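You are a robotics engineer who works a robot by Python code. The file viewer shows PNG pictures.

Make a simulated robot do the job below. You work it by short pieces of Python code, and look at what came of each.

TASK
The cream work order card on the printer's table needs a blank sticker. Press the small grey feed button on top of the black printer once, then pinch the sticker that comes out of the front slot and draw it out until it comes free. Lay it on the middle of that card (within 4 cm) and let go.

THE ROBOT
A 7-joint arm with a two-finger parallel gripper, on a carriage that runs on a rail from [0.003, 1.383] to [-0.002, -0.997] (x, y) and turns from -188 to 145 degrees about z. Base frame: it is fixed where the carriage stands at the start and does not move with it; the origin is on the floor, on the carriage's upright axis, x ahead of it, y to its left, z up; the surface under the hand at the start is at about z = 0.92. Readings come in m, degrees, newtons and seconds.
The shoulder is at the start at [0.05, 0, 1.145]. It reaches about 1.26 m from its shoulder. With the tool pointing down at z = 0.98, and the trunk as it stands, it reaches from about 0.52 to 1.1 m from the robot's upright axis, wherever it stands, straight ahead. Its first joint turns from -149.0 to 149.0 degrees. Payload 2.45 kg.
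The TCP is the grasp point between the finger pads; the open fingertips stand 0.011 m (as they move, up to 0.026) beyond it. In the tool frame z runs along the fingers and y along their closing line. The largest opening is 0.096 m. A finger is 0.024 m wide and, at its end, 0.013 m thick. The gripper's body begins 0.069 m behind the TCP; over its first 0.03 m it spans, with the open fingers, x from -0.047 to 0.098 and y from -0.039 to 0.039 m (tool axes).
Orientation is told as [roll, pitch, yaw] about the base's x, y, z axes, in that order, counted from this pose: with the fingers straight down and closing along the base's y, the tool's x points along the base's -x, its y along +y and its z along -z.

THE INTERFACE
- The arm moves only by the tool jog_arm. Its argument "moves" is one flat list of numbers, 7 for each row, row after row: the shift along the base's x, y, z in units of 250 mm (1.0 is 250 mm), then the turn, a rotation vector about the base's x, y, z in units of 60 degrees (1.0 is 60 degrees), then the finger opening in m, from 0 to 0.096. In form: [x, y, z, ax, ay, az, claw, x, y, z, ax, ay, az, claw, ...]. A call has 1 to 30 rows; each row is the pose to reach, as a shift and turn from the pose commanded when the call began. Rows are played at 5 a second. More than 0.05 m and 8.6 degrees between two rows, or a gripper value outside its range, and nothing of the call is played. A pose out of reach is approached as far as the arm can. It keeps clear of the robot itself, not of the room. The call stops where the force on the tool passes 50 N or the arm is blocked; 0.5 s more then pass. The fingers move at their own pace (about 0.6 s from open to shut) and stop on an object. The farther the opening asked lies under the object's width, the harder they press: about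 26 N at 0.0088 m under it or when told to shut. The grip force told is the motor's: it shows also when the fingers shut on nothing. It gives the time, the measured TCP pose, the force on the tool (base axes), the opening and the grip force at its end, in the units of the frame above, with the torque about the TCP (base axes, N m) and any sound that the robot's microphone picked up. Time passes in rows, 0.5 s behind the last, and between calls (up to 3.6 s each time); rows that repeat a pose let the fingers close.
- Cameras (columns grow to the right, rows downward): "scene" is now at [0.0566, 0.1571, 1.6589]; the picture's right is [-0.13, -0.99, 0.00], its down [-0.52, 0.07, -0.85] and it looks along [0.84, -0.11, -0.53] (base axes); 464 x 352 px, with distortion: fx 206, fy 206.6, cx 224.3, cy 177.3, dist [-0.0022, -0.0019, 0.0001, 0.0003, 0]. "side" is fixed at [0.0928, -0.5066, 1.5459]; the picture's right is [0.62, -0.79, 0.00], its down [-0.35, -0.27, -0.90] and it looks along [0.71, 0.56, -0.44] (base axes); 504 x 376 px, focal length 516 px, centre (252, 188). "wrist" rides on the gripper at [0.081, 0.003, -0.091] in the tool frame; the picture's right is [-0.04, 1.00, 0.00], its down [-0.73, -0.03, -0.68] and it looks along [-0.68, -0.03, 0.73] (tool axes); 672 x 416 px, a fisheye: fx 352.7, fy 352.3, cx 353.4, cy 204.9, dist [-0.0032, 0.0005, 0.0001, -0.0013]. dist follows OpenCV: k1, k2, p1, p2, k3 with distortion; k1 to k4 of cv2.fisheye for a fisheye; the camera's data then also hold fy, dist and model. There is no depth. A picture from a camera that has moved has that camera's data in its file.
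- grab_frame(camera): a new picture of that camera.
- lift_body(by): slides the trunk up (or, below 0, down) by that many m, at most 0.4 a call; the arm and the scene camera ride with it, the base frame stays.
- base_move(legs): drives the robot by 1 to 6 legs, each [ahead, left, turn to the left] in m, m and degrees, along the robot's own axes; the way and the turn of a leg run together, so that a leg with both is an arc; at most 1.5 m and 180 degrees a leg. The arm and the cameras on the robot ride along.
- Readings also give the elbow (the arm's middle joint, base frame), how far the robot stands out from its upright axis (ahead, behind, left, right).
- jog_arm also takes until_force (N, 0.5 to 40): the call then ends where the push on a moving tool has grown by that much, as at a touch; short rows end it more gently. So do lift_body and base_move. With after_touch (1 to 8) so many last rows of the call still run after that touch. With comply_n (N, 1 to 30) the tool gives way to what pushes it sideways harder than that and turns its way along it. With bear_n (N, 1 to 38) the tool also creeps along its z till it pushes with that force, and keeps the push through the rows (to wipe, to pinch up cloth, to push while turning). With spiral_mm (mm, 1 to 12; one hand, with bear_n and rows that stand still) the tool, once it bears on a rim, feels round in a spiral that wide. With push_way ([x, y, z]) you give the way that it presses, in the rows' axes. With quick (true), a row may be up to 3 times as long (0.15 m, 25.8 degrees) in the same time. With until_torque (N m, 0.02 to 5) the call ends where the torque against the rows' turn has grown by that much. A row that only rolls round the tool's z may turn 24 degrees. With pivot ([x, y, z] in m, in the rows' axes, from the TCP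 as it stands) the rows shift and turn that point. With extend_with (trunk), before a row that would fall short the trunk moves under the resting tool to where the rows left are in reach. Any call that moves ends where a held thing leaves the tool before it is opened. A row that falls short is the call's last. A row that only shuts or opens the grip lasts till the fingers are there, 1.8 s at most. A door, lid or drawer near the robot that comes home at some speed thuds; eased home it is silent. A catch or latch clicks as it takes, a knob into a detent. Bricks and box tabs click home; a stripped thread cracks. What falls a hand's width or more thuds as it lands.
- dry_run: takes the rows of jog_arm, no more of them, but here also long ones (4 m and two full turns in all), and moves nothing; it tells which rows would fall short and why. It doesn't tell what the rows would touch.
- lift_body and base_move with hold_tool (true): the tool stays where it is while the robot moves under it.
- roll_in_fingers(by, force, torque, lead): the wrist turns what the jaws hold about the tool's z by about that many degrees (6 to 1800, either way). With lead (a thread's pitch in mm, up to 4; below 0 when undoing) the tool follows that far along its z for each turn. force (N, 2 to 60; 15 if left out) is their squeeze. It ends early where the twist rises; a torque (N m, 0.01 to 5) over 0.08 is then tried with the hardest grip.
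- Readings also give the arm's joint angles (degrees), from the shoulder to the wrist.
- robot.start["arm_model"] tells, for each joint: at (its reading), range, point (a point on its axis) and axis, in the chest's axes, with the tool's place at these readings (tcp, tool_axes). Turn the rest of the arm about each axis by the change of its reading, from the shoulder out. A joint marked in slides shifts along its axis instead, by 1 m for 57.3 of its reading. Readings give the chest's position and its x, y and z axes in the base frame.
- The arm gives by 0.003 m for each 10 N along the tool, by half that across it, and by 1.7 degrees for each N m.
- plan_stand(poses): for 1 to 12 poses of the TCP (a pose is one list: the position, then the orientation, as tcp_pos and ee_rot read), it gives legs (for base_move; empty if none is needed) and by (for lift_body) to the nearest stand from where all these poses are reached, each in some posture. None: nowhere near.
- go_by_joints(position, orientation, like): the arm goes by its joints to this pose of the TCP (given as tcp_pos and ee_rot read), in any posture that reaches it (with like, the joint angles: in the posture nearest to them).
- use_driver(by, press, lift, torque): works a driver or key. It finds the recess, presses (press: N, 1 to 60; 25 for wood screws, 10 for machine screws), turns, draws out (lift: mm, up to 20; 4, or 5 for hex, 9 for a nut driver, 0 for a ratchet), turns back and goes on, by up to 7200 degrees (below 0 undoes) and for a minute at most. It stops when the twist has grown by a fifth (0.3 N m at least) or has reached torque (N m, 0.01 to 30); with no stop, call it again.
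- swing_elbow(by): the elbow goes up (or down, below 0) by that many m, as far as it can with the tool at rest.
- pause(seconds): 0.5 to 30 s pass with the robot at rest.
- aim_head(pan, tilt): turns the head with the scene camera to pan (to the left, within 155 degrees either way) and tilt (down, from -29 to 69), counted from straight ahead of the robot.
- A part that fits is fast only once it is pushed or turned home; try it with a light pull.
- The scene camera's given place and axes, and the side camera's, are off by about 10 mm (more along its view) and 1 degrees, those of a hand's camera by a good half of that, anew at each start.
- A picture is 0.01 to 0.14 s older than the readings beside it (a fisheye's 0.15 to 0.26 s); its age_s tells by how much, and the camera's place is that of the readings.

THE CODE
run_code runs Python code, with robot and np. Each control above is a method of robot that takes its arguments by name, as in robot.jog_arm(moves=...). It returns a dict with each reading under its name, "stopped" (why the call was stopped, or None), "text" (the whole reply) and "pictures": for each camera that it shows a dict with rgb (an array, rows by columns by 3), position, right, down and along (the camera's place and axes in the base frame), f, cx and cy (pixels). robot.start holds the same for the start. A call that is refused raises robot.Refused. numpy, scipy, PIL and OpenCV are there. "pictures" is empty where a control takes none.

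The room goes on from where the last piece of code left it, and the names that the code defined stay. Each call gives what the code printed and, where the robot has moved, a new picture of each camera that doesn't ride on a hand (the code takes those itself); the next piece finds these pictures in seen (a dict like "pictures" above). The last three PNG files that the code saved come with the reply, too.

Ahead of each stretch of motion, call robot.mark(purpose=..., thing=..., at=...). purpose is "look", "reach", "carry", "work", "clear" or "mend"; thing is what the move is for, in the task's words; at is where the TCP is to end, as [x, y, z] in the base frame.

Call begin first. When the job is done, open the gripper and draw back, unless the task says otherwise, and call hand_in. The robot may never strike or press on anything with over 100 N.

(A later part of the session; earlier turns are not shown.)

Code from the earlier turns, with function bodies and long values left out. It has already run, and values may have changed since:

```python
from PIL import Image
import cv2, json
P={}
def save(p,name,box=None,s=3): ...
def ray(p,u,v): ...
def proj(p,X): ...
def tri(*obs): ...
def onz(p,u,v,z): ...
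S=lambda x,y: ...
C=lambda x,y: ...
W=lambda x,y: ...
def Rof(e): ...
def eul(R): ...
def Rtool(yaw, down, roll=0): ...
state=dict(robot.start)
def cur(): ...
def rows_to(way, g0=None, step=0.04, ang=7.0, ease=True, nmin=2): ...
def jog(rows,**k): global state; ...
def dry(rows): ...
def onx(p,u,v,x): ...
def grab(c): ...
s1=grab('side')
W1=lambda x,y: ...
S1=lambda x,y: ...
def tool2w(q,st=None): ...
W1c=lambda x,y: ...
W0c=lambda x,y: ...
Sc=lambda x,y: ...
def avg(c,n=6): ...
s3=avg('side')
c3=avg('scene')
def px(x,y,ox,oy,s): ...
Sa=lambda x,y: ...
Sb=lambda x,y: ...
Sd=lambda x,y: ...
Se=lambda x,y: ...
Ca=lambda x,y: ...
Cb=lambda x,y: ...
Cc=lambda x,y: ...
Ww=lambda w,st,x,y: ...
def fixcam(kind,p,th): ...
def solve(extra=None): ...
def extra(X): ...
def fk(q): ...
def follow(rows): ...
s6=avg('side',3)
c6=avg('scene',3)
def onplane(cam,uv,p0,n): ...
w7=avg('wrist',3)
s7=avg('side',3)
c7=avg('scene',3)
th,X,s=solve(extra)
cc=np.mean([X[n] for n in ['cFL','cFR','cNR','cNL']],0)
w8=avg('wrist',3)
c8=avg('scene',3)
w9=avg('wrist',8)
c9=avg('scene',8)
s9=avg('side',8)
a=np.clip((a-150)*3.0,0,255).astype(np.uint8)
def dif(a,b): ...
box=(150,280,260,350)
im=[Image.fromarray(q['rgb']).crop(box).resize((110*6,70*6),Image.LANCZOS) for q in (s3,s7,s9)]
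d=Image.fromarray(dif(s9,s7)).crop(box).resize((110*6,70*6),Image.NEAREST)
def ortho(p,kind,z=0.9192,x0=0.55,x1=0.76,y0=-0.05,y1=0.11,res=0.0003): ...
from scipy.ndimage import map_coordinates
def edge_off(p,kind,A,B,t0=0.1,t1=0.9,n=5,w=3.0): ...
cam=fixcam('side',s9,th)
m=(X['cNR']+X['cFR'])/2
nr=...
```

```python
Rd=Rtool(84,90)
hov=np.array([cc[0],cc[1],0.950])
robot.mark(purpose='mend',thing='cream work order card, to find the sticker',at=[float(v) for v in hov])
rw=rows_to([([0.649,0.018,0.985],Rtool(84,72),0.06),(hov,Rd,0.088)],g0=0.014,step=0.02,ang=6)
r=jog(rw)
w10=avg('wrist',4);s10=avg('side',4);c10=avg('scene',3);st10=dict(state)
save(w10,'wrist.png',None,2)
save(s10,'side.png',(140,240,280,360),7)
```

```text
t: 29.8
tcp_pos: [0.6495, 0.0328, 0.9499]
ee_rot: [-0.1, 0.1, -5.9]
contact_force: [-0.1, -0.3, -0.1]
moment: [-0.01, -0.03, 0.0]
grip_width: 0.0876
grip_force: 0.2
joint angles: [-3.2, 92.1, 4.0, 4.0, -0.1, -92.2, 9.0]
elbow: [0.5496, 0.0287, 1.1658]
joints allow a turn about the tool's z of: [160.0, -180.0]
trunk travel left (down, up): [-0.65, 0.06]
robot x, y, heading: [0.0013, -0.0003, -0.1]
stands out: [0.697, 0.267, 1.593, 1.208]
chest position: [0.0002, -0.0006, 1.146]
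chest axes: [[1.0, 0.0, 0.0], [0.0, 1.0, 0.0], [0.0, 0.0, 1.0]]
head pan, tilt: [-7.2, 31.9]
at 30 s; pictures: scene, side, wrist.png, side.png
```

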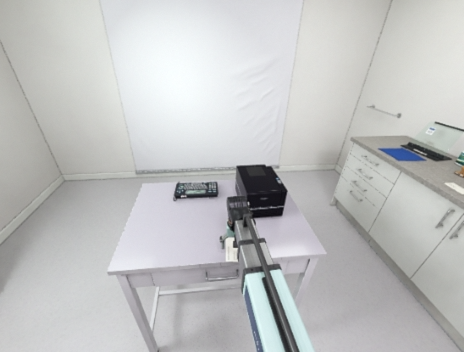

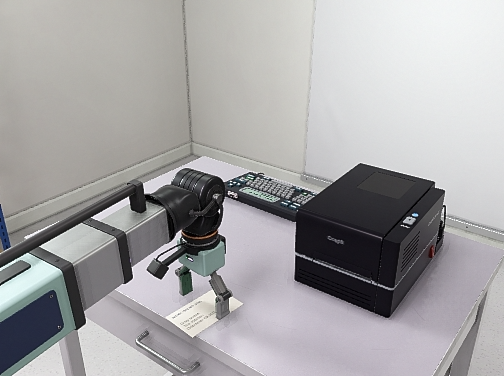

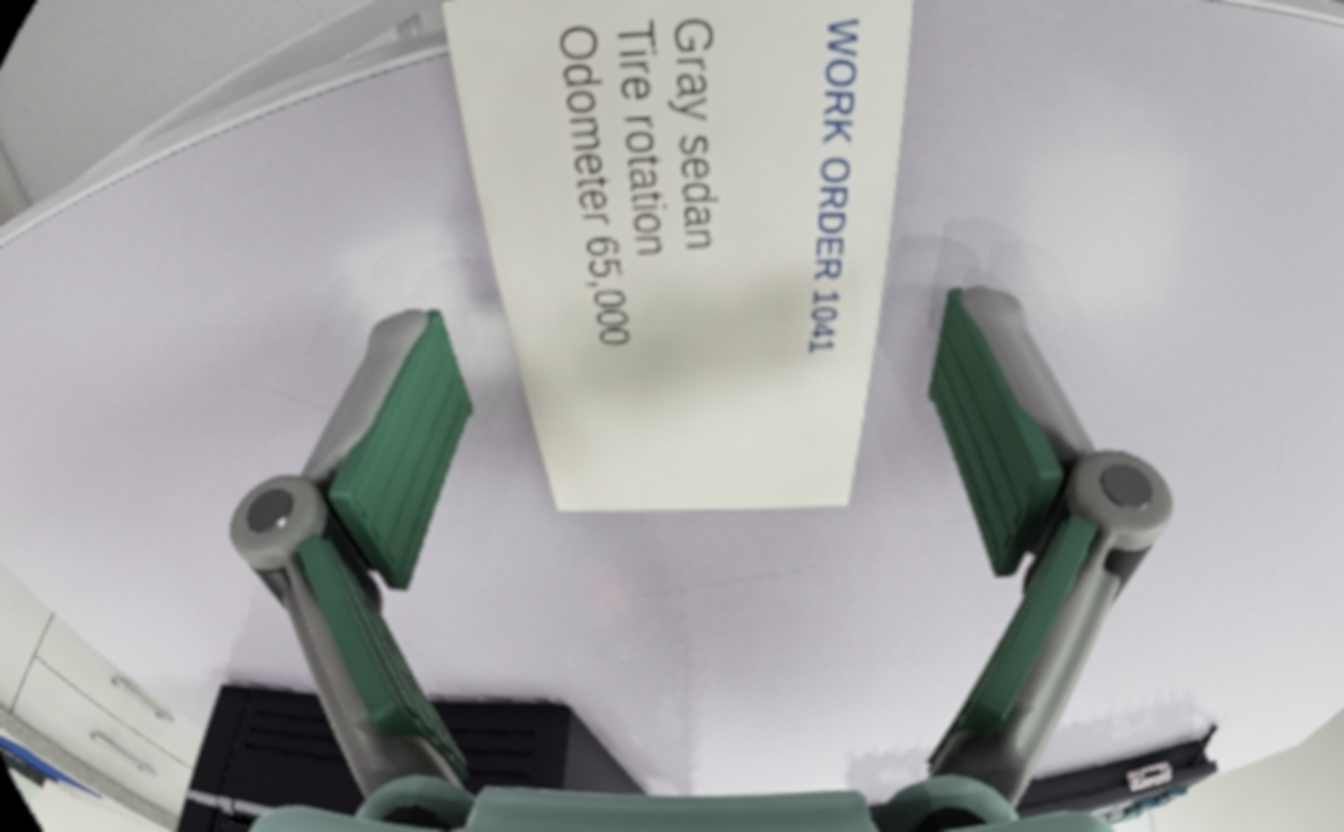

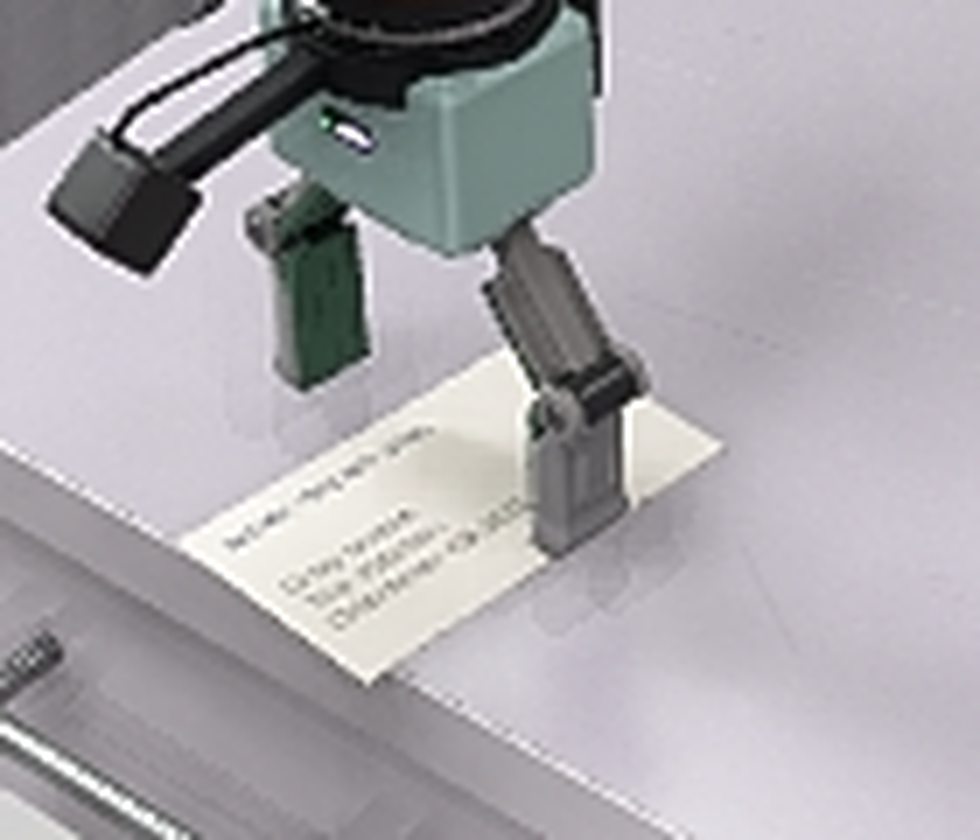

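```python
A=[];b=[]
for e,t0,t1 in [(('cNR','cFR'),0.05,0.4),(('cNL','cFL'),0.08,0.85),(('cNR','cNL'),0.1,0.9),(('cFL','cFR'),0.65,0.95)]:
    o0,nr=edge_off(s3,'side',X[e[0]],X[e[1]],t0,t1,n=3);o1,_=edge_off(s10,'side',X[e[0]],X[e[1]],t0,t1,n=3)
    m=(X[e[0]]+X[e[1]])/2;cam=fixcam('side',s10,th)
    print(e,(o1[0]-o0[0]).round(2),[(round(float((proj(cam,m+k*0.001)-proj(cam,m))[0]@nr),3)) for k in np.eye(3)])
wc=fixcam('wrist',w10,th);p,R=cur()
for x,y in [(557,511),(848,505),(444,3),(913,2),(497,280),(884,280)]:
    Y=onz(wc,*px(x,y,0,0,2),0.9195);print(Y,R.T@(Y-p))
for x,y,xt in [(438,311,0.012),(951,291,0.012),(472,409,-0.012),(930,395,-0.012)]:
    Y=onplane(wc,px(x,y,0,0,2),p+R[:,0]*xt,R[:,0]);print('tip',R.T@(Y-p))
```

```text
('cNR', 'cFR') [-0.24 -0.21 -0.02] [-0.044, -0.416, -0.369]
('cNL', 'cFL') [ 3.07 -0.07 -0.1 ] [-0.038, -0.37, -0.373]
('cNR', 'cNL') [0.21 0.15 0.17] [0.48, -0.059, 0.327]
('cFL', 'cFR') [-0.19 -0.12 -0.15] [-0.389, 0.045, -0.347]
[ 0.7096 -0.0134  0.9195] [-0.0646 -0.0397  0.0304]
[0.7181 0.0632 0.9195] [-0.0652  0.0373  0.0302]
[0.5826 0.0017 0.9195] [ 0.0633 -0.0378  0.0306]
[0.5947 0.0775 0.9195] [0.0591 0.0389 0.0304]
[ 0.6381 -0.005   0.9195] [ 0.0074 -0.0387  0.0305]
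[0.6494 0.0712 0.9195] [0.004  0.0382 0.0303]
tip [ 0.012  -0.045   0.0138]
tip [0.012  0.0463 0.0141]
tip [-0.012  -0.0447  0.0137]
tip [-0.012   0.0461  0.0136]
at 30 s; pictures: none, as the robot has not moved
```

```python
p,R=cur()
robot.mark(purpose='mend',thing='cream work order card, to find the sticker',at=[0.6495,0.032,0.934])
dz=[-0.005,-0.009,-0.0115]+list(np.arange(-0.013,-0.0201,-0.001))
rows=np.array([[0,-0.0008/0.25,z/0.25,0,0,0,0.084] for z in dz])
r=jog(rows,until_force=3)
w11=avg('wrist',3);st11=dict(state)
save(w11,'wrist.png',(160,80,520,280),4)
```

```text
t: 32.0
tcp_pos: [0.6487, 0.033, 0.9356]
ee_rot: [0.0, 0.1, -5.9]
contact_force: [-0.6, -0.8, 0.3]
moment: [0.07, 0.02, 0.0]
grip_width: 0.0836
grip_force: 0.7
joint angles: [-3.1, 90.7, 4.0, 4.0, 0.0, -90.8, 8.9]
elbow: [0.549, 0.0237, 1.1513]
joints allow a turn about the tool's z of: [160.0, -180.0]
trunk travel left (down, up): [-0.65, 0.06]
robot x, y, heading: [0.0013, -0.0003, -0.1]
stands out: [0.697, 0.267, 1.593, 1.208]
chest position: [0.0002, -0.0006, 1.1459]
chest axes: [[1.0, 0.0, 0.0], [0.0, 1.0, 0.0], [0.0, 0.0, 1.0]]
head pan, tilt: [-7.2, 31.9]
stopped in row 9: the force on the tool changed by as much as was asked; the commanded pose now lies on the row's line, as far along as the tool got
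at 32 s; pictures: scene, side, wrist.png
```

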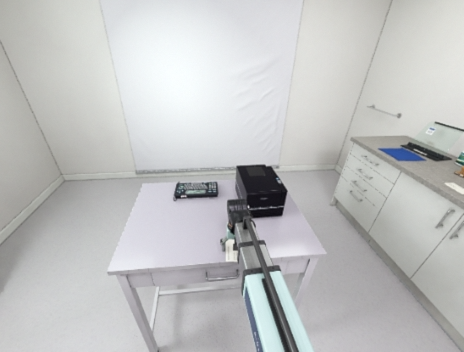

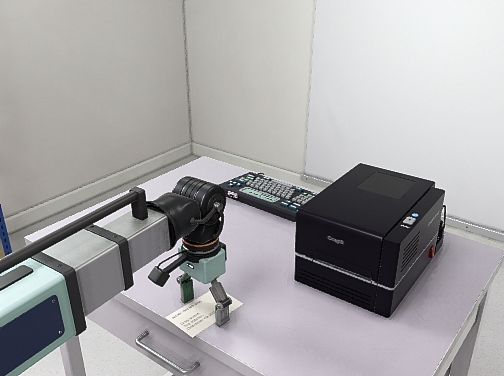

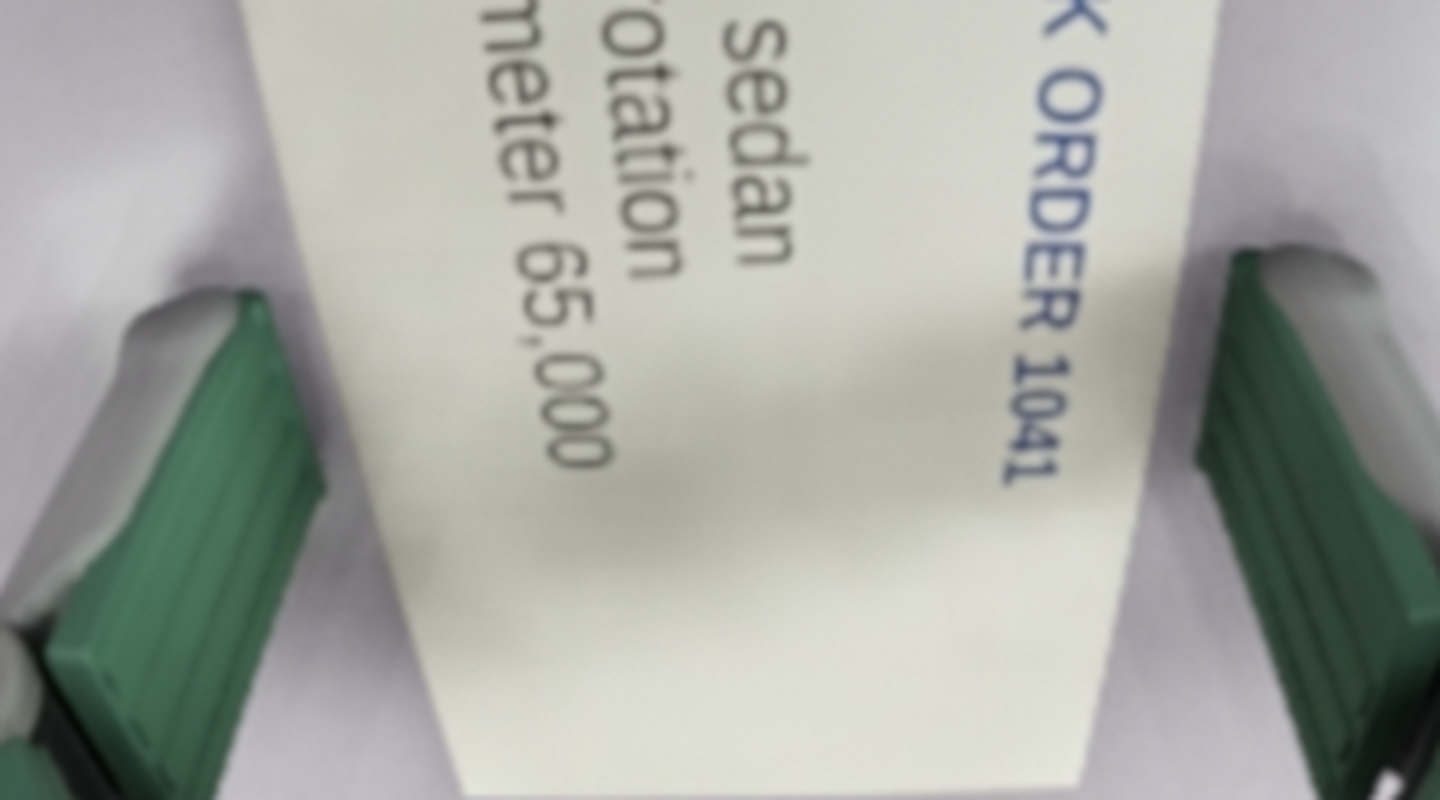

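```python
rows=np.array([[0,0,-0.0005/0.25,0,0,0,g] for g in (0.079,0.072,0.072,0.072)])
r=jog(rows)
w12=avg('wrist',3);st12=dict(state)
save(w12,'wrist.png',(160,80,520,280),4)
```

```text
t: 33.4
tcp_pos: [0.6487, 0.0336, 0.9403]
ee_rot: [0.0, -0.1, -5.8]
contact_force: [0.0, 0.3, 11.8]
mean force: [-0.06, 0.32, 11.56]
moment: [0.02, -0.07, 0.0]
grip_width: 0.0732
grip_force: 4.5
joint angles: [-3.1, 91.0, 4.0, 4.0, 0.0, -90.9, 8.9]
elbow: [0.5475, 0.0269, 1.1545]
joints allow a turn about the tool's z of: [160.0, -180.0]
trunk travel left (down, up): [-0.65, 0.06]
robot x, y, heading: [0.0013, -0.0003, -0.1]
stands out: [0.696, 0.267, 1.593, 1.208]
chest position: [-0.0008, -0.0002, 1.1463]
chest axes: [[1.0, 0.0, 0.0007], [0.0, 1.0, 0.0], [-0.0007, 0.0, 1.0]]
head pan, tilt: [-7.2, 31.9]
at 33 s; pictures: scene, side, wrist.png
```

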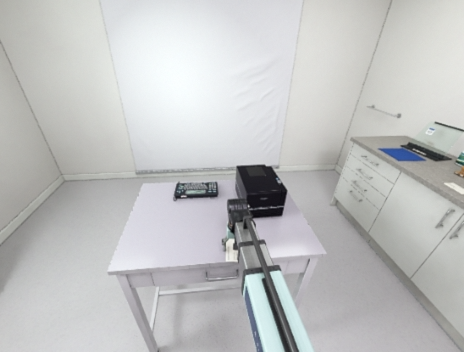

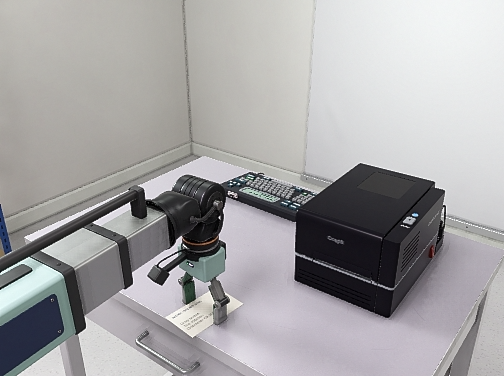

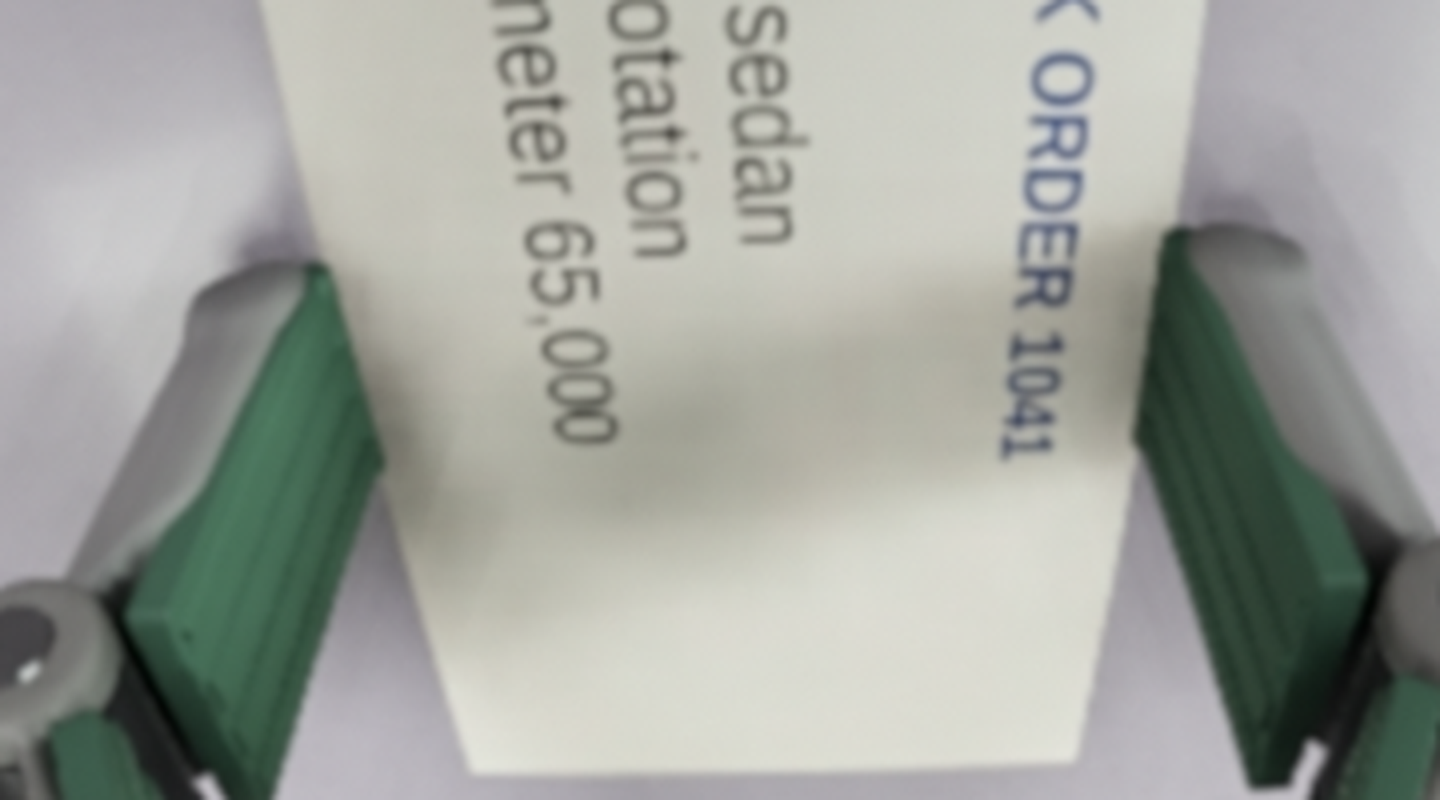

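```python
robot.mark(purpose='mend',thing='cream work order card, to find the sticker',at=[0.6487,0.033,0.948])
rows=np.array([[0,0,z/0.25,0,0,0,0.0688] for z in (0.0005,0.001,0.003,0.006,0.009,0.012)])
r=jog(rows)
w13=avg('wrist',3);s13=avg('side',3);st13=dict(state)
save(w13,'wrist.png',None,2)
save(s13,'side.png',(140,240,280,360),7)
```

```text
t: 35.5
tcp_pos: [0.6479, 0.0324, 0.9441]
ee_rot: [0.0, 0.4, -5.8]
contact_force: [-0.7, 0.0, -0.4]
moment: [0.0, 0.02, 0.0]
grip_width: 0.0686
grip_force: 0.0
joint angles: [-3.1, 91.5, 4.0, 4.0, 0.1, -91.9, 8.9]
elbow: [0.5527, 0.0268, 1.1573]
joints allow a turn about the tool's z of: [160.0, -180.0]
trunk travel left (down, up): [-0.65, 0.06]
robot x, y, heading: [0.0013, -0.0003, -0.1]
stands out: [0.697, 0.267, 1.593, 1.208]
chest position: [-0.0004, 0.0002, 1.1446]
chest axes: [[1.0, 0.0, 0.0], [0.0, 1.0, 0.0], [0.0, 0.0, 1.0]]
head pan, tilt: [-7.2, 31.9]
stopped in row 6: the held thing left the tool; the commanded pose is now the measured one
at 35 s; pictures: scene, side, wrist.png, side.png
```

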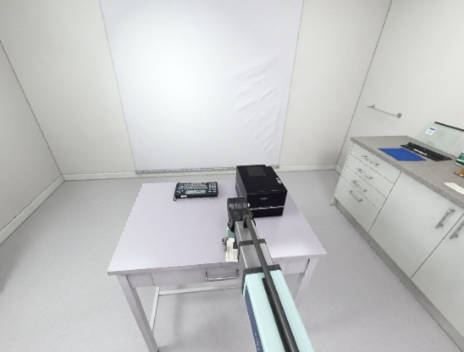

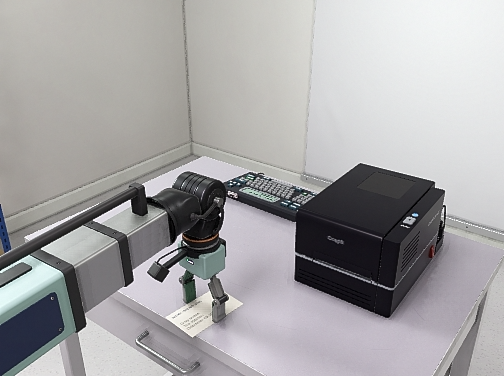

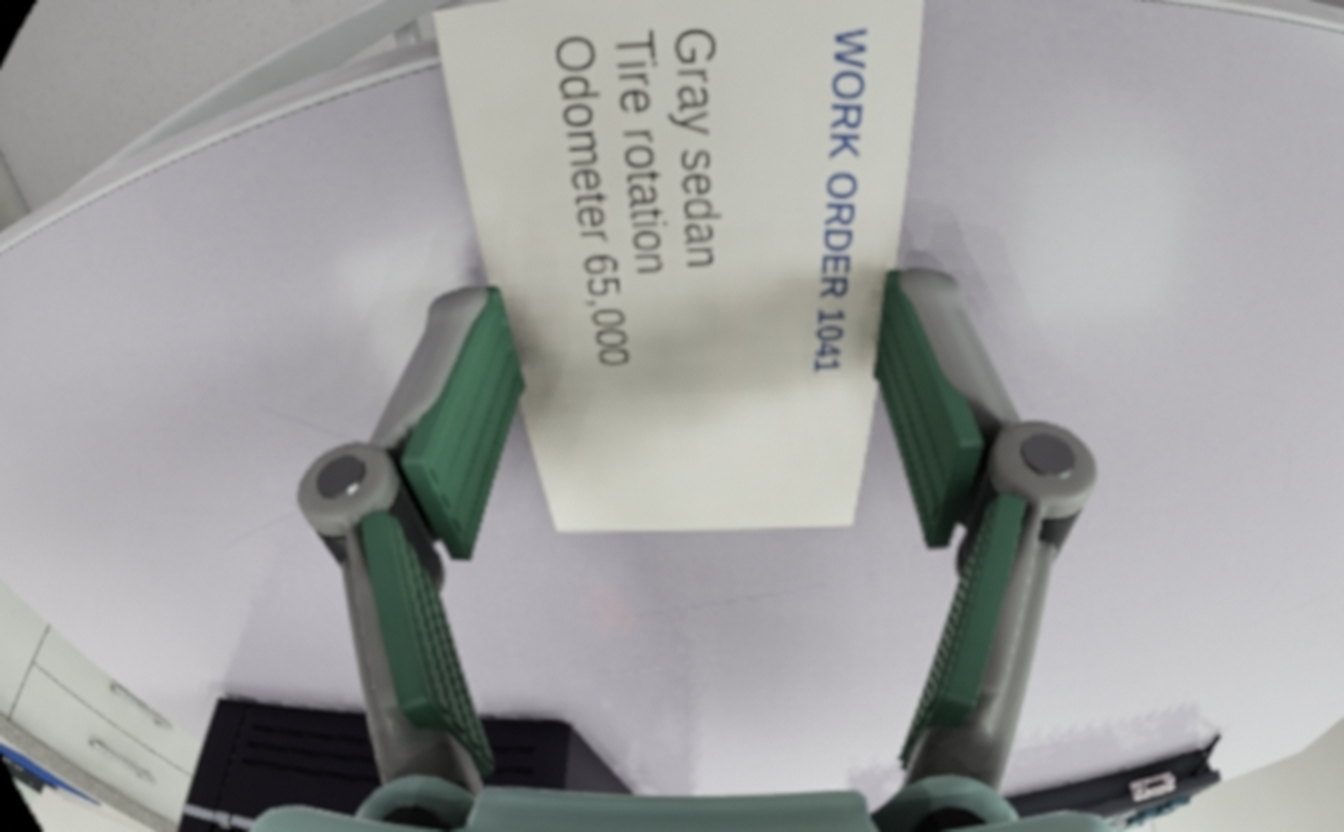

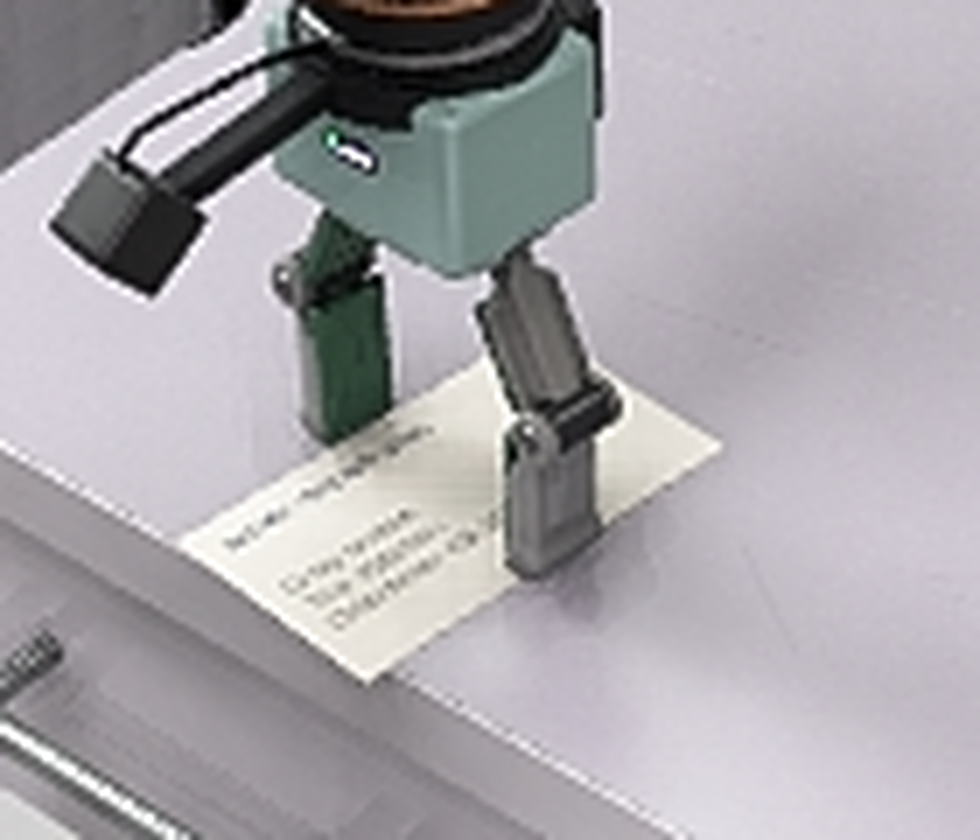

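```python
ca=np.array([np.cos(np.radians(-6.2)),np.sin(np.radians(-6.2)),0])
cc=np.array([0.6503,0.0325,0.9195])
pp=cc+0.049*ca
robot.mark(purpose='mend',thing='cream work order card, to uncover the sticker',at=[float(pp[0]),float(pp[1]),0.946])
Rd=Rtool(84,90)
rw=rows_to([([0.668,0.0305,0.954],Rd,0.056),([pp[0],pp[1],0.9525],Rd,0.046)],g0=0.0686,step=0.018)
r=jog(rw)
rows=np.array([[0,0,z/0.25,0,0,0,0.046] for z in np.arange(-0.002,-0.0121,-0.00125)])
r=jog(rows,until_force=3)
w14=avg('wrist',3);s14=avg('side',3);st14=dict(state)
save(w14,'wrist.png',None,2)
# table's front edge
sc=fixcam('side',s3,th)
print([onz(sc,*px(x,y,0,0,2.5),0.919) for x,y in [(63,595),(640,936)]],[onz(sc,*px(x,y,140,260,7),0.919) for x,y in [(0,302),(170,400),(400,538),(800,765)]])
```

```text
t: 37.3
tcp_pos: [0.6993, 0.0281, 0.9519]
ee_rot: [0.0, -0.1, -5.8]
contact_force: [0.4, -0.3, -0.1]
moment: [0.02, 0.01, 0.02]
grip_width: 0.0457
grip_force: 0.2
joint angles: [-2.4, 92.1, 5.5, 5.5, 0.1, -91.9, 8.2]
elbow: [0.6014, 0.0217, 1.1676]
joints allow a turn about the tool's z of: [160.0, -180.0]
trunk travel left (down, up): [-0.65, 0.06]
robot x, y, heading: [0.0013, -0.0003, -0.1]
stands out: [0.748, 0.267, 1.593, 1.208]
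chest position: [-0.0004, 0.0002, 1.1446]
chest axes: [[1.0, 0.0, 0.0], [0.0, 1.0, 0.0], [0.0, 0.0, 1.0]]
head pan, tilt: [-7.2, 31.9]
t: 39.3
tcp_pos: [0.7001, 0.0297, 0.9456]
ee_rot: [0.0, -0.1, -5.8]
contact_force: [0.3, 0.2, 1.3]
moment: [-0.03, 0.0, 0.01]
grip_width: 0.0457
grip_force: 0.1
joint angles: [-2.5, 91.5, 5.4, 5.4, 0.0, -91.4, 8.3]
elbow: [0.6006, 0.0238, 1.1575]
joints allow a turn about the tool's z of: [160.0, -180.0]
trunk travel left (down, up): [-0.65, 0.06]
robot x, y, heading: [0.0013, -0.0003, -0.1]
stands out: [0.748, 0.267, 1.593, 1.208]
chest position: [-0.0004, 0.0002, 1.1445]
chest axes: [[1.0, 0.0, 0.0], [0.0, 1.0, 0.0], [0.0, 0.0, 1.0]]
head pan, tilt: [-7.2, 31.9]
stopped in row 8: the force on the tool changed by as much as was asked; the commanded pose now lies on the row's line, as far along as the tool got
[array([0.5906, 0.5397, 0.919 ]), array([ 0.5823, -0.1364,  0.919 ])] [array([0.5913, 0.1473, 0.919 ]), array([0.5909, 0.081 , 0.919 ]), array([ 0.5891, -0.0025,  0.919 ]), array([ 0.5894, -0.1274,  0.919 ])]
at 39 s; pictures: scene, side, wrist.png
```

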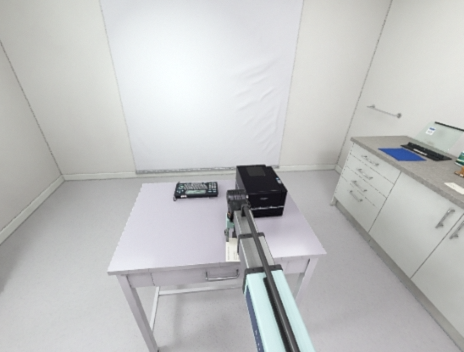

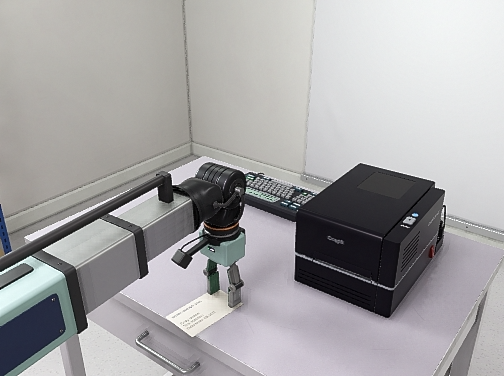

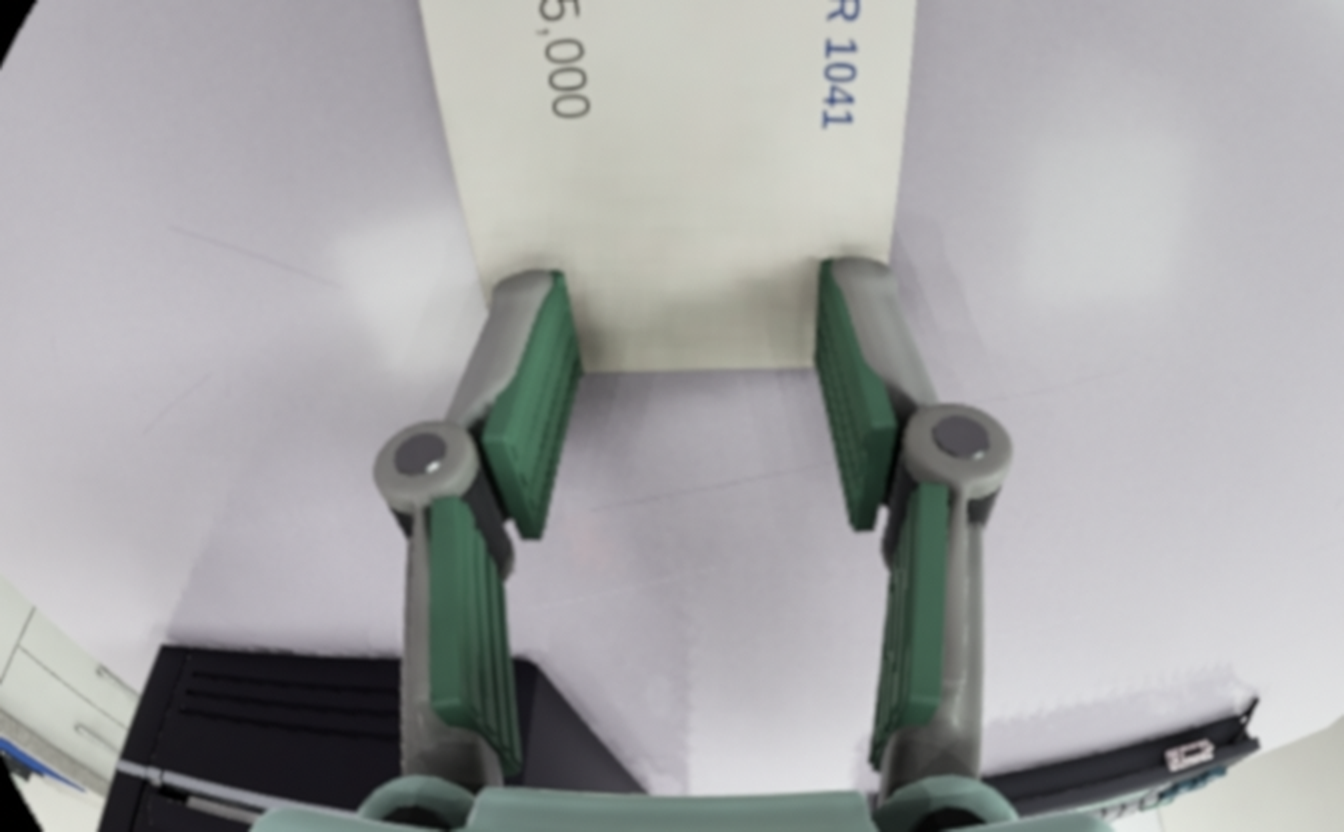

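```python
p,R=cur()
def cardpose(c,phi,z): 
    a=np.radians(phi);return np.array([c[0]+0.05*np.cos(a),c[1]+0.05*np.sin(a),z]),Rtool(phi+90,90)
way=[cardpose((0.650,0.005),-24,p[2])+(0.046,),cardpose((0.644,-0.025),-44,p[2])+(0.046,)]
robot.mark(purpose='mend',thing='cream work order card, to uncover the sticker',at=[float(v) for v in way[-1][0]])
rw=rows_to(way,step=0.008,ang=4)
rw=np.vstack([[[0,0,-0.001/0.25,0,0,0,0.046]],rw+[0,0,-0.001/0.25,0,0,0,0]])
r=jog(rw,bear_n=5)
w15=avg('wrist',3);s15=avg('side',3);c15=avg('scene',3);st15=dict(state)
save(w15,'wrist.png',None,2)
save(s15,'side.png',(140,240,300,376),6)
save(c15,'scene.png',(205,215,275,275),12)
```

```text
t: 42.8
tcp_pos: [0.6778, -0.0591, 0.9447]
ee_rot: [0.6, 0.1, -43.9]
contact_force: [0.0, 1.6, 5.7]
moment: [0.13, -0.02, 0.03]
grip_width: 0.0459
grip_force: 0.0
joint angles: [5.6, 91.5, 4.9, 4.9, 0.5, -91.2, 38.3]
elbow: [0.581, -0.054, 1.1606]
joints allow a turn about the tool's z of: [130.0, -210.0]
trunk travel left (down, up): [-0.65, 0.06]
robot x, y, heading: [0.0013, -0.0003, -0.1]
stands out: [0.724, 0.267, 1.593, 1.208]
chest position: [-0.0007, 0.0004, 1.1446]
chest axes: [[1.0, 0.0, 0.0003], [0.0, 1.0, -0.0002], [-0.0003, 0.0002, 1.0]]
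head pan, tilt: [-7.2, 31.9]
at 43 s; pictures: scene, side, wrist.png, side.png, scene.png
```

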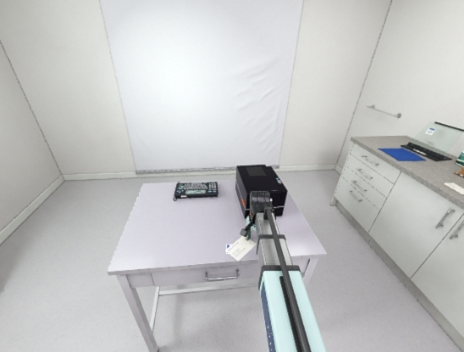

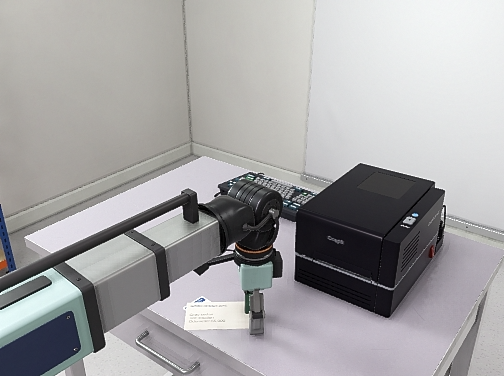

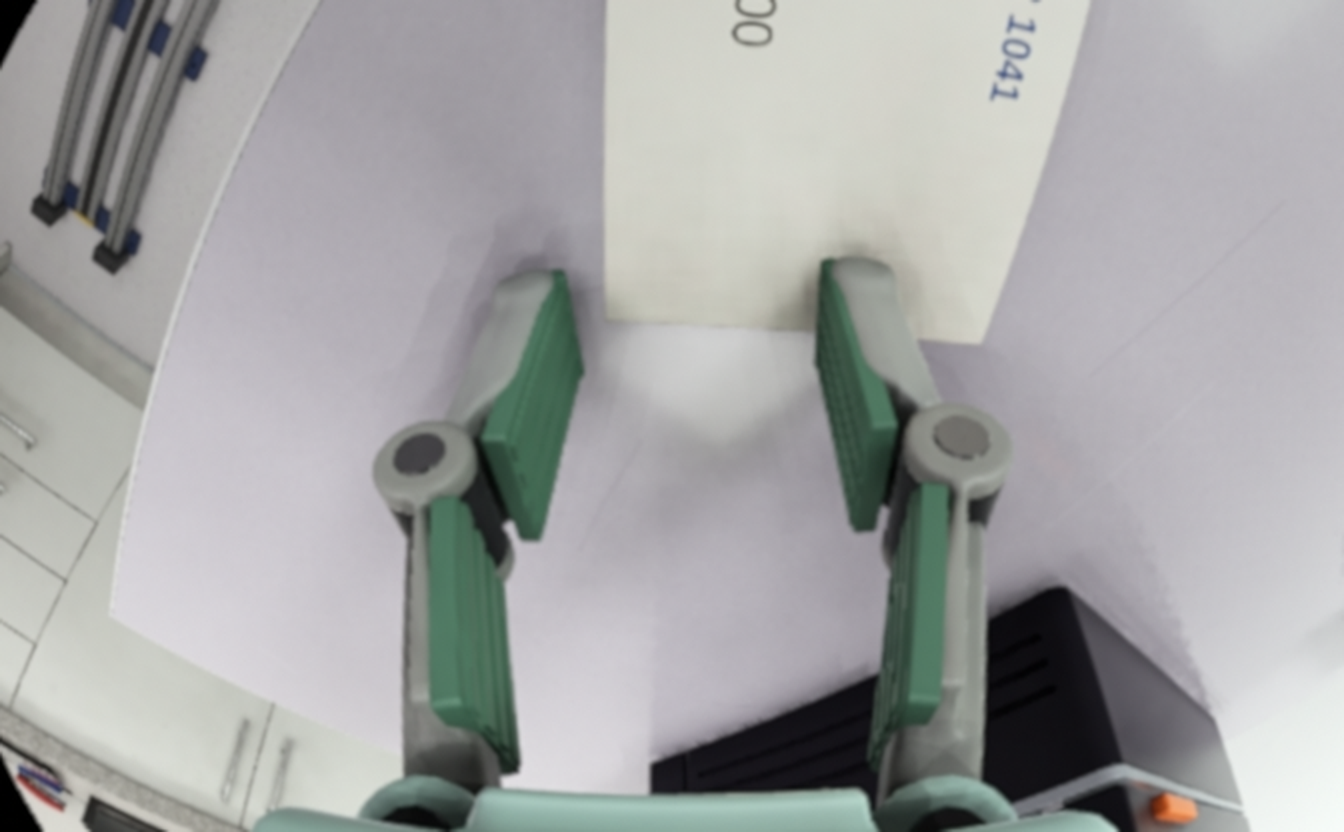

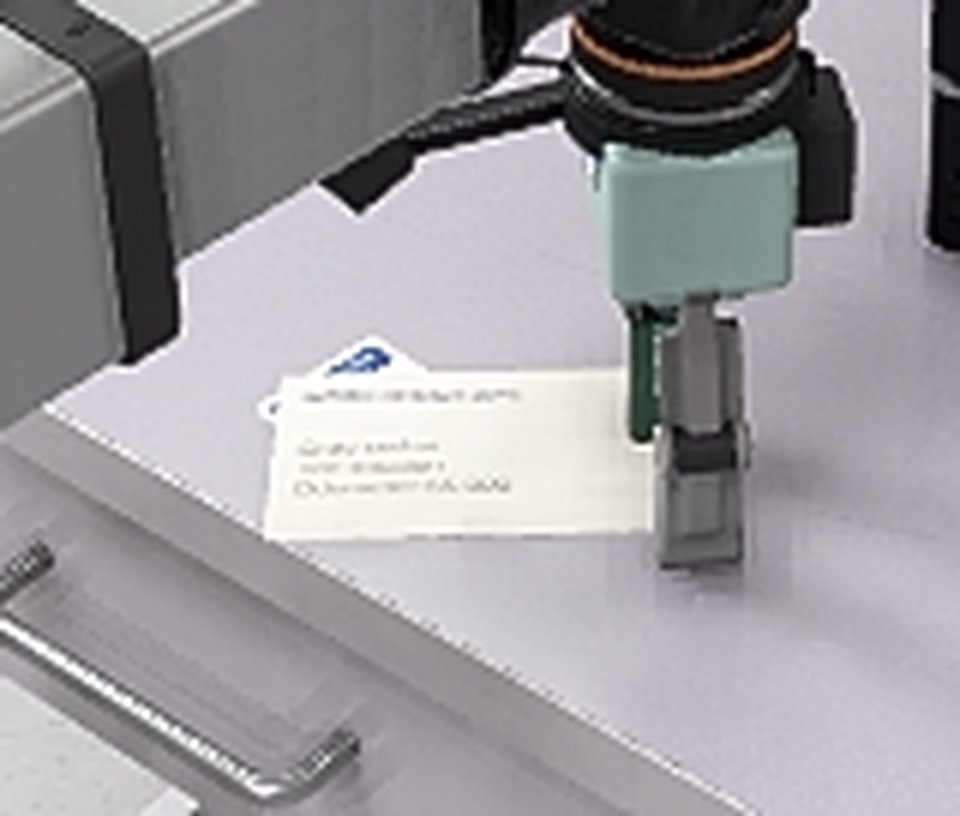

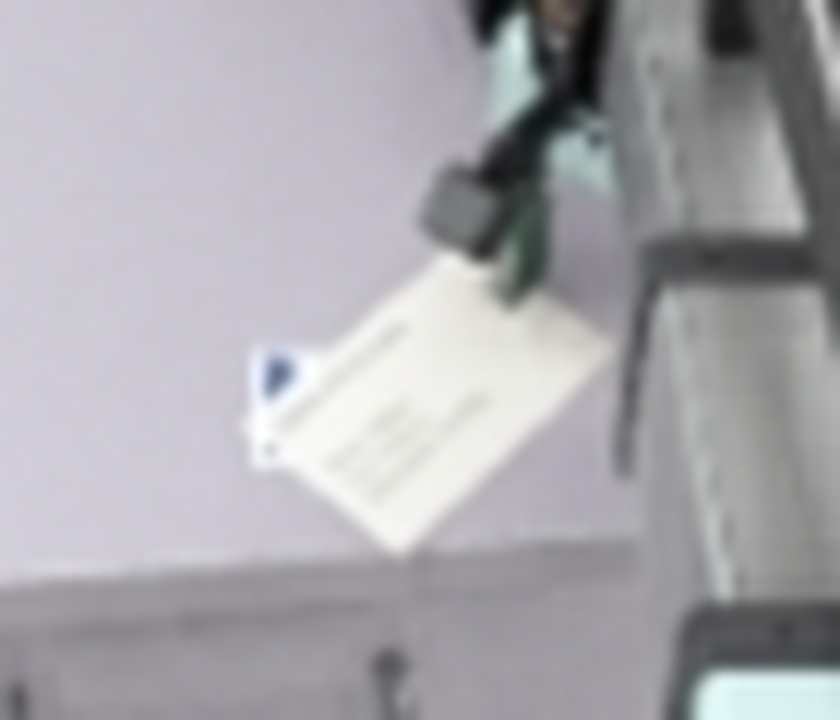

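```python
sc=fixcam('side',s15,th);wc=fixcam('wrist',w15,th);cs=fixcam('scene',c15,th)
a=[onz(sc,*px(x,y,140,240,6),0.9197) for x,y in [(282,377),(264,540)]]
b=[onz(wc,*px(x,y,0,0,2),0.9197) for x,y in [(982,344),(606,321),(1090,2),(606,2)]]
print('card near',a,'far',b)
print('scene',[onz(cs,*px(x,y,205,215,12),0.9197) for x,y in [(238,428),(398,556),(618,345)]])
c=(a[0]+a[1]+b[0]+b[1])/4;d=b[0]+b[1]-a[0]-a[1];print(c,np.degrees(np.arctan2(d[1],d[0])),np.linalg.norm(d)/2)
print('sticker',[onz(sc,*px(x,y,140,240,6),0.9193) for x,y in [(375,336),(256,406),(430,372)]],[onz(cs,*px(x,y,205,215,12),0.9193) for x,y in [(250,345),(252,468)]])
Image.fromarray(np.hstack([ortho(s15,'side',y0=-0.1),ortho(c15,'scene',y0=-0.1)])).save('ortho.png')
```

```text
card near [array([0.6455, 0.0759, 0.9197]), array([0.5873, 0.0274, 0.9197])] far [array([ 0.7275, -0.0229,  0.9197]), array([ 0.6677, -0.0722,  0.9197]), array([0.6814, 0.0336, 0.9197]), array([ 0.6288, -0.0252,  0.9197])]
scene [array([0.6448, 0.0766, 0.9197]), array([0.5866, 0.0276, 0.9197]), array([ 0.6681, -0.0699,  0.9197])]
[0.657  0.002  0.9197] -50.69801448138711 0.1281954757392007
sticker [array([0.6792, 0.0668, 0.9193]), array([0.6305, 0.0728, 0.9193]), array([0.6762, 0.0404, 0.9193])] [array([0.682 , 0.0679, 0.9193]), array([0.6276, 0.0735, 0.9193])]
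at 43 s; pictures: ortho.png
```

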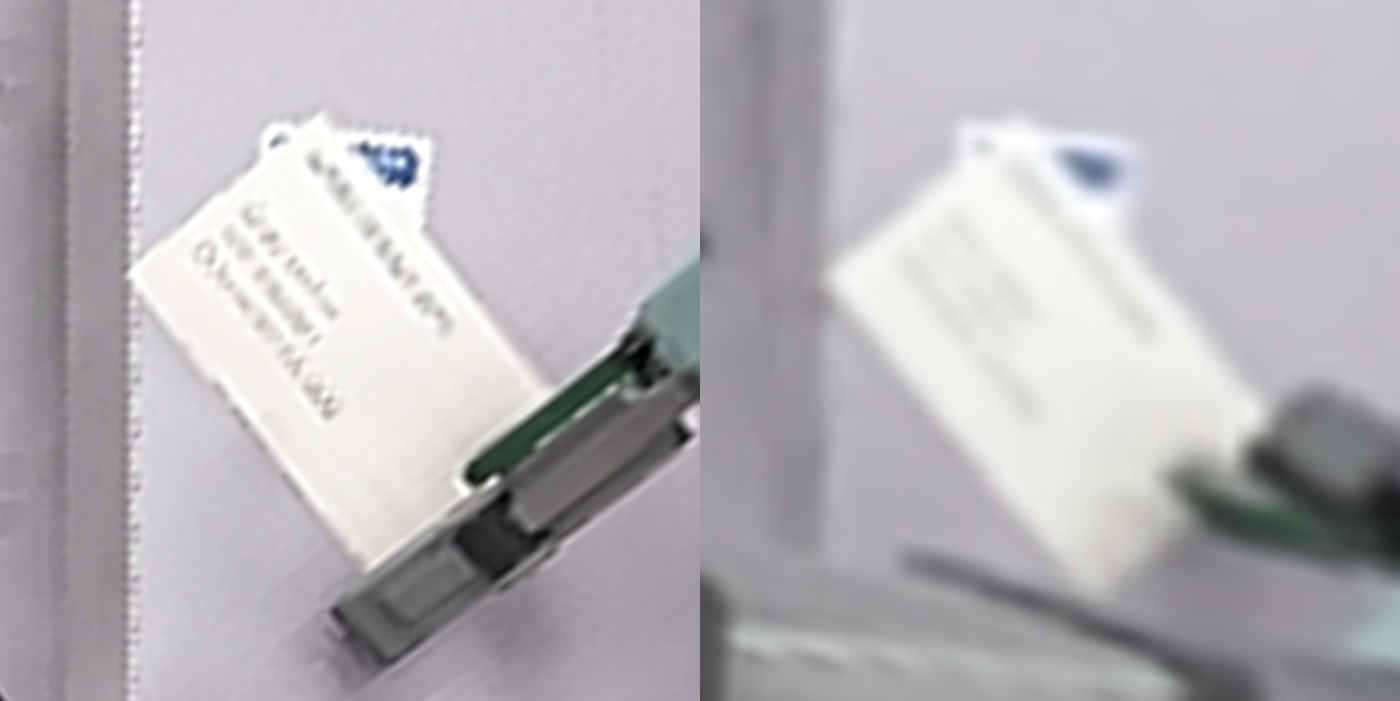

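```python
def cardpose(c,phi,z,d=0.05): 
    a=np.radians(phi);return np.array([c[0]+d*np.cos(a),c[1]+d*np.sin(a),z]),Rtool(phi+90,90)
p,R=cur()
ps,Rs=cardpose((0.657,0.002),-50.7,0.9465,0.03)
robot.mark(purpose='mend',thing='cream work order card, to uncover the sticker',at=[float(v) for v in ps])
rw=rows_to([(p+[0,0.002,0.007],R,0.04),(ps+[0,-0.003,0.006],Rs,0.036),(ps+[0,0,0.001],Rs,0.036)],g0=0.046,step=0.012)
r=jog(rw)
p,R=cur()
way=[cardpose((0.642,-0.045),-71,0.9445,0.03)+(0.036,),cardpose((0.624,-0.098),-90,0.9445,0.03)+(0.036,)]
robot.mark(purpose='mend',thing='cream work order card, to uncover the sticker',at=[float(v) for v in way[-1][0]])
dz=0.9445-p[2]
rw=rows_to([(w_[0]-[0,0,dz],)+w_[1:] for w_ in way],step=0.013,ang=5)
rw=np.vstack([[[0,0,0,0,0,0,0.036]]*2,rw]);rw[:,2]+=dz/0.25
r=jog(rw,bear_n=3.5)
w16=avg('wrist',3);s16=avg('side',3);c16=avg('scene',3);st16=dict(state)
save(w16,'wrist.png',None,2)
save(s16,'side.png',(140,240,320,376),6)
Image.fromarray(np.hstack([ortho(s16,'side',y0=-0.18),ortho(c16,'scene',y0=-0.18)])).save('ortho.png')
```

```text
t: 44.6
tcp_pos: [0.6771, -0.0247, 0.9458]
ee_rot: [-0.5, -0.2, -51.2]
contact_force: [-0.3, -0.9, 2.7]
moment: [0.03, -0.01, -0.02]
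grip_width: 0.0363
grip_force: 0.1
joint angles: [2.0, 91.6, 4.8, 4.8, -0.4, -91.9, 49.2]
elbow: [0.5767, -0.0192, 1.1604]
joints allow a turn about the tool's z of: [120.0, -220.0]
trunk travel left (down, up): [-0.65, 0.06]
robot x, y, heading: [0.0013, -0.0003, -0.1]
stands out: [0.723, 0.267, 1.593, 1.208]
chest position: [-0.0005, 0.0001, 1.1446]
chest axes: [[1.0, -0.0001, 0.0001], [0.0001, 1.0, 0.0001], [-0.0001, -0.0001, 1.0]]
head pan, tilt: [-7.2, 31.9]
t: 47.9
tcp_pos: [0.6227, -0.1265, 0.9461]
ee_rot: [0.2, 0.3, -89.8]
contact_force: [-0.4, 1.4, 2.2]
moment: [0.02, -0.03, 0.01]
grip_width: 0.0363
grip_force: 0.3
joint angles: [12.6, 91.7, 3.7, 3.7, 0.4, -91.6, 77.1]
elbow: [0.5266, -0.1085, 1.1612]
joints allow a turn about the tool's z of: [90.0, -250.0]
trunk travel left (down, up): [-0.65, 0.06]
robot x, y, heading: [0.0013, -0.0003, -0.1]
stands out: [0.668, 0.267, 1.593, 1.208]
chest position: [-0.0005, 0.0003, 1.1446]
chest axes: [[1.0, 0.0, 0.0001], [0.0, 1.0, -0.0001], [-0.0001, 0.0001, 1.0]]
head pan, tilt: [-7.2, 31.9]
at 48 s; pictures: scene, side, wrist.png, side.png, ortho.png
```

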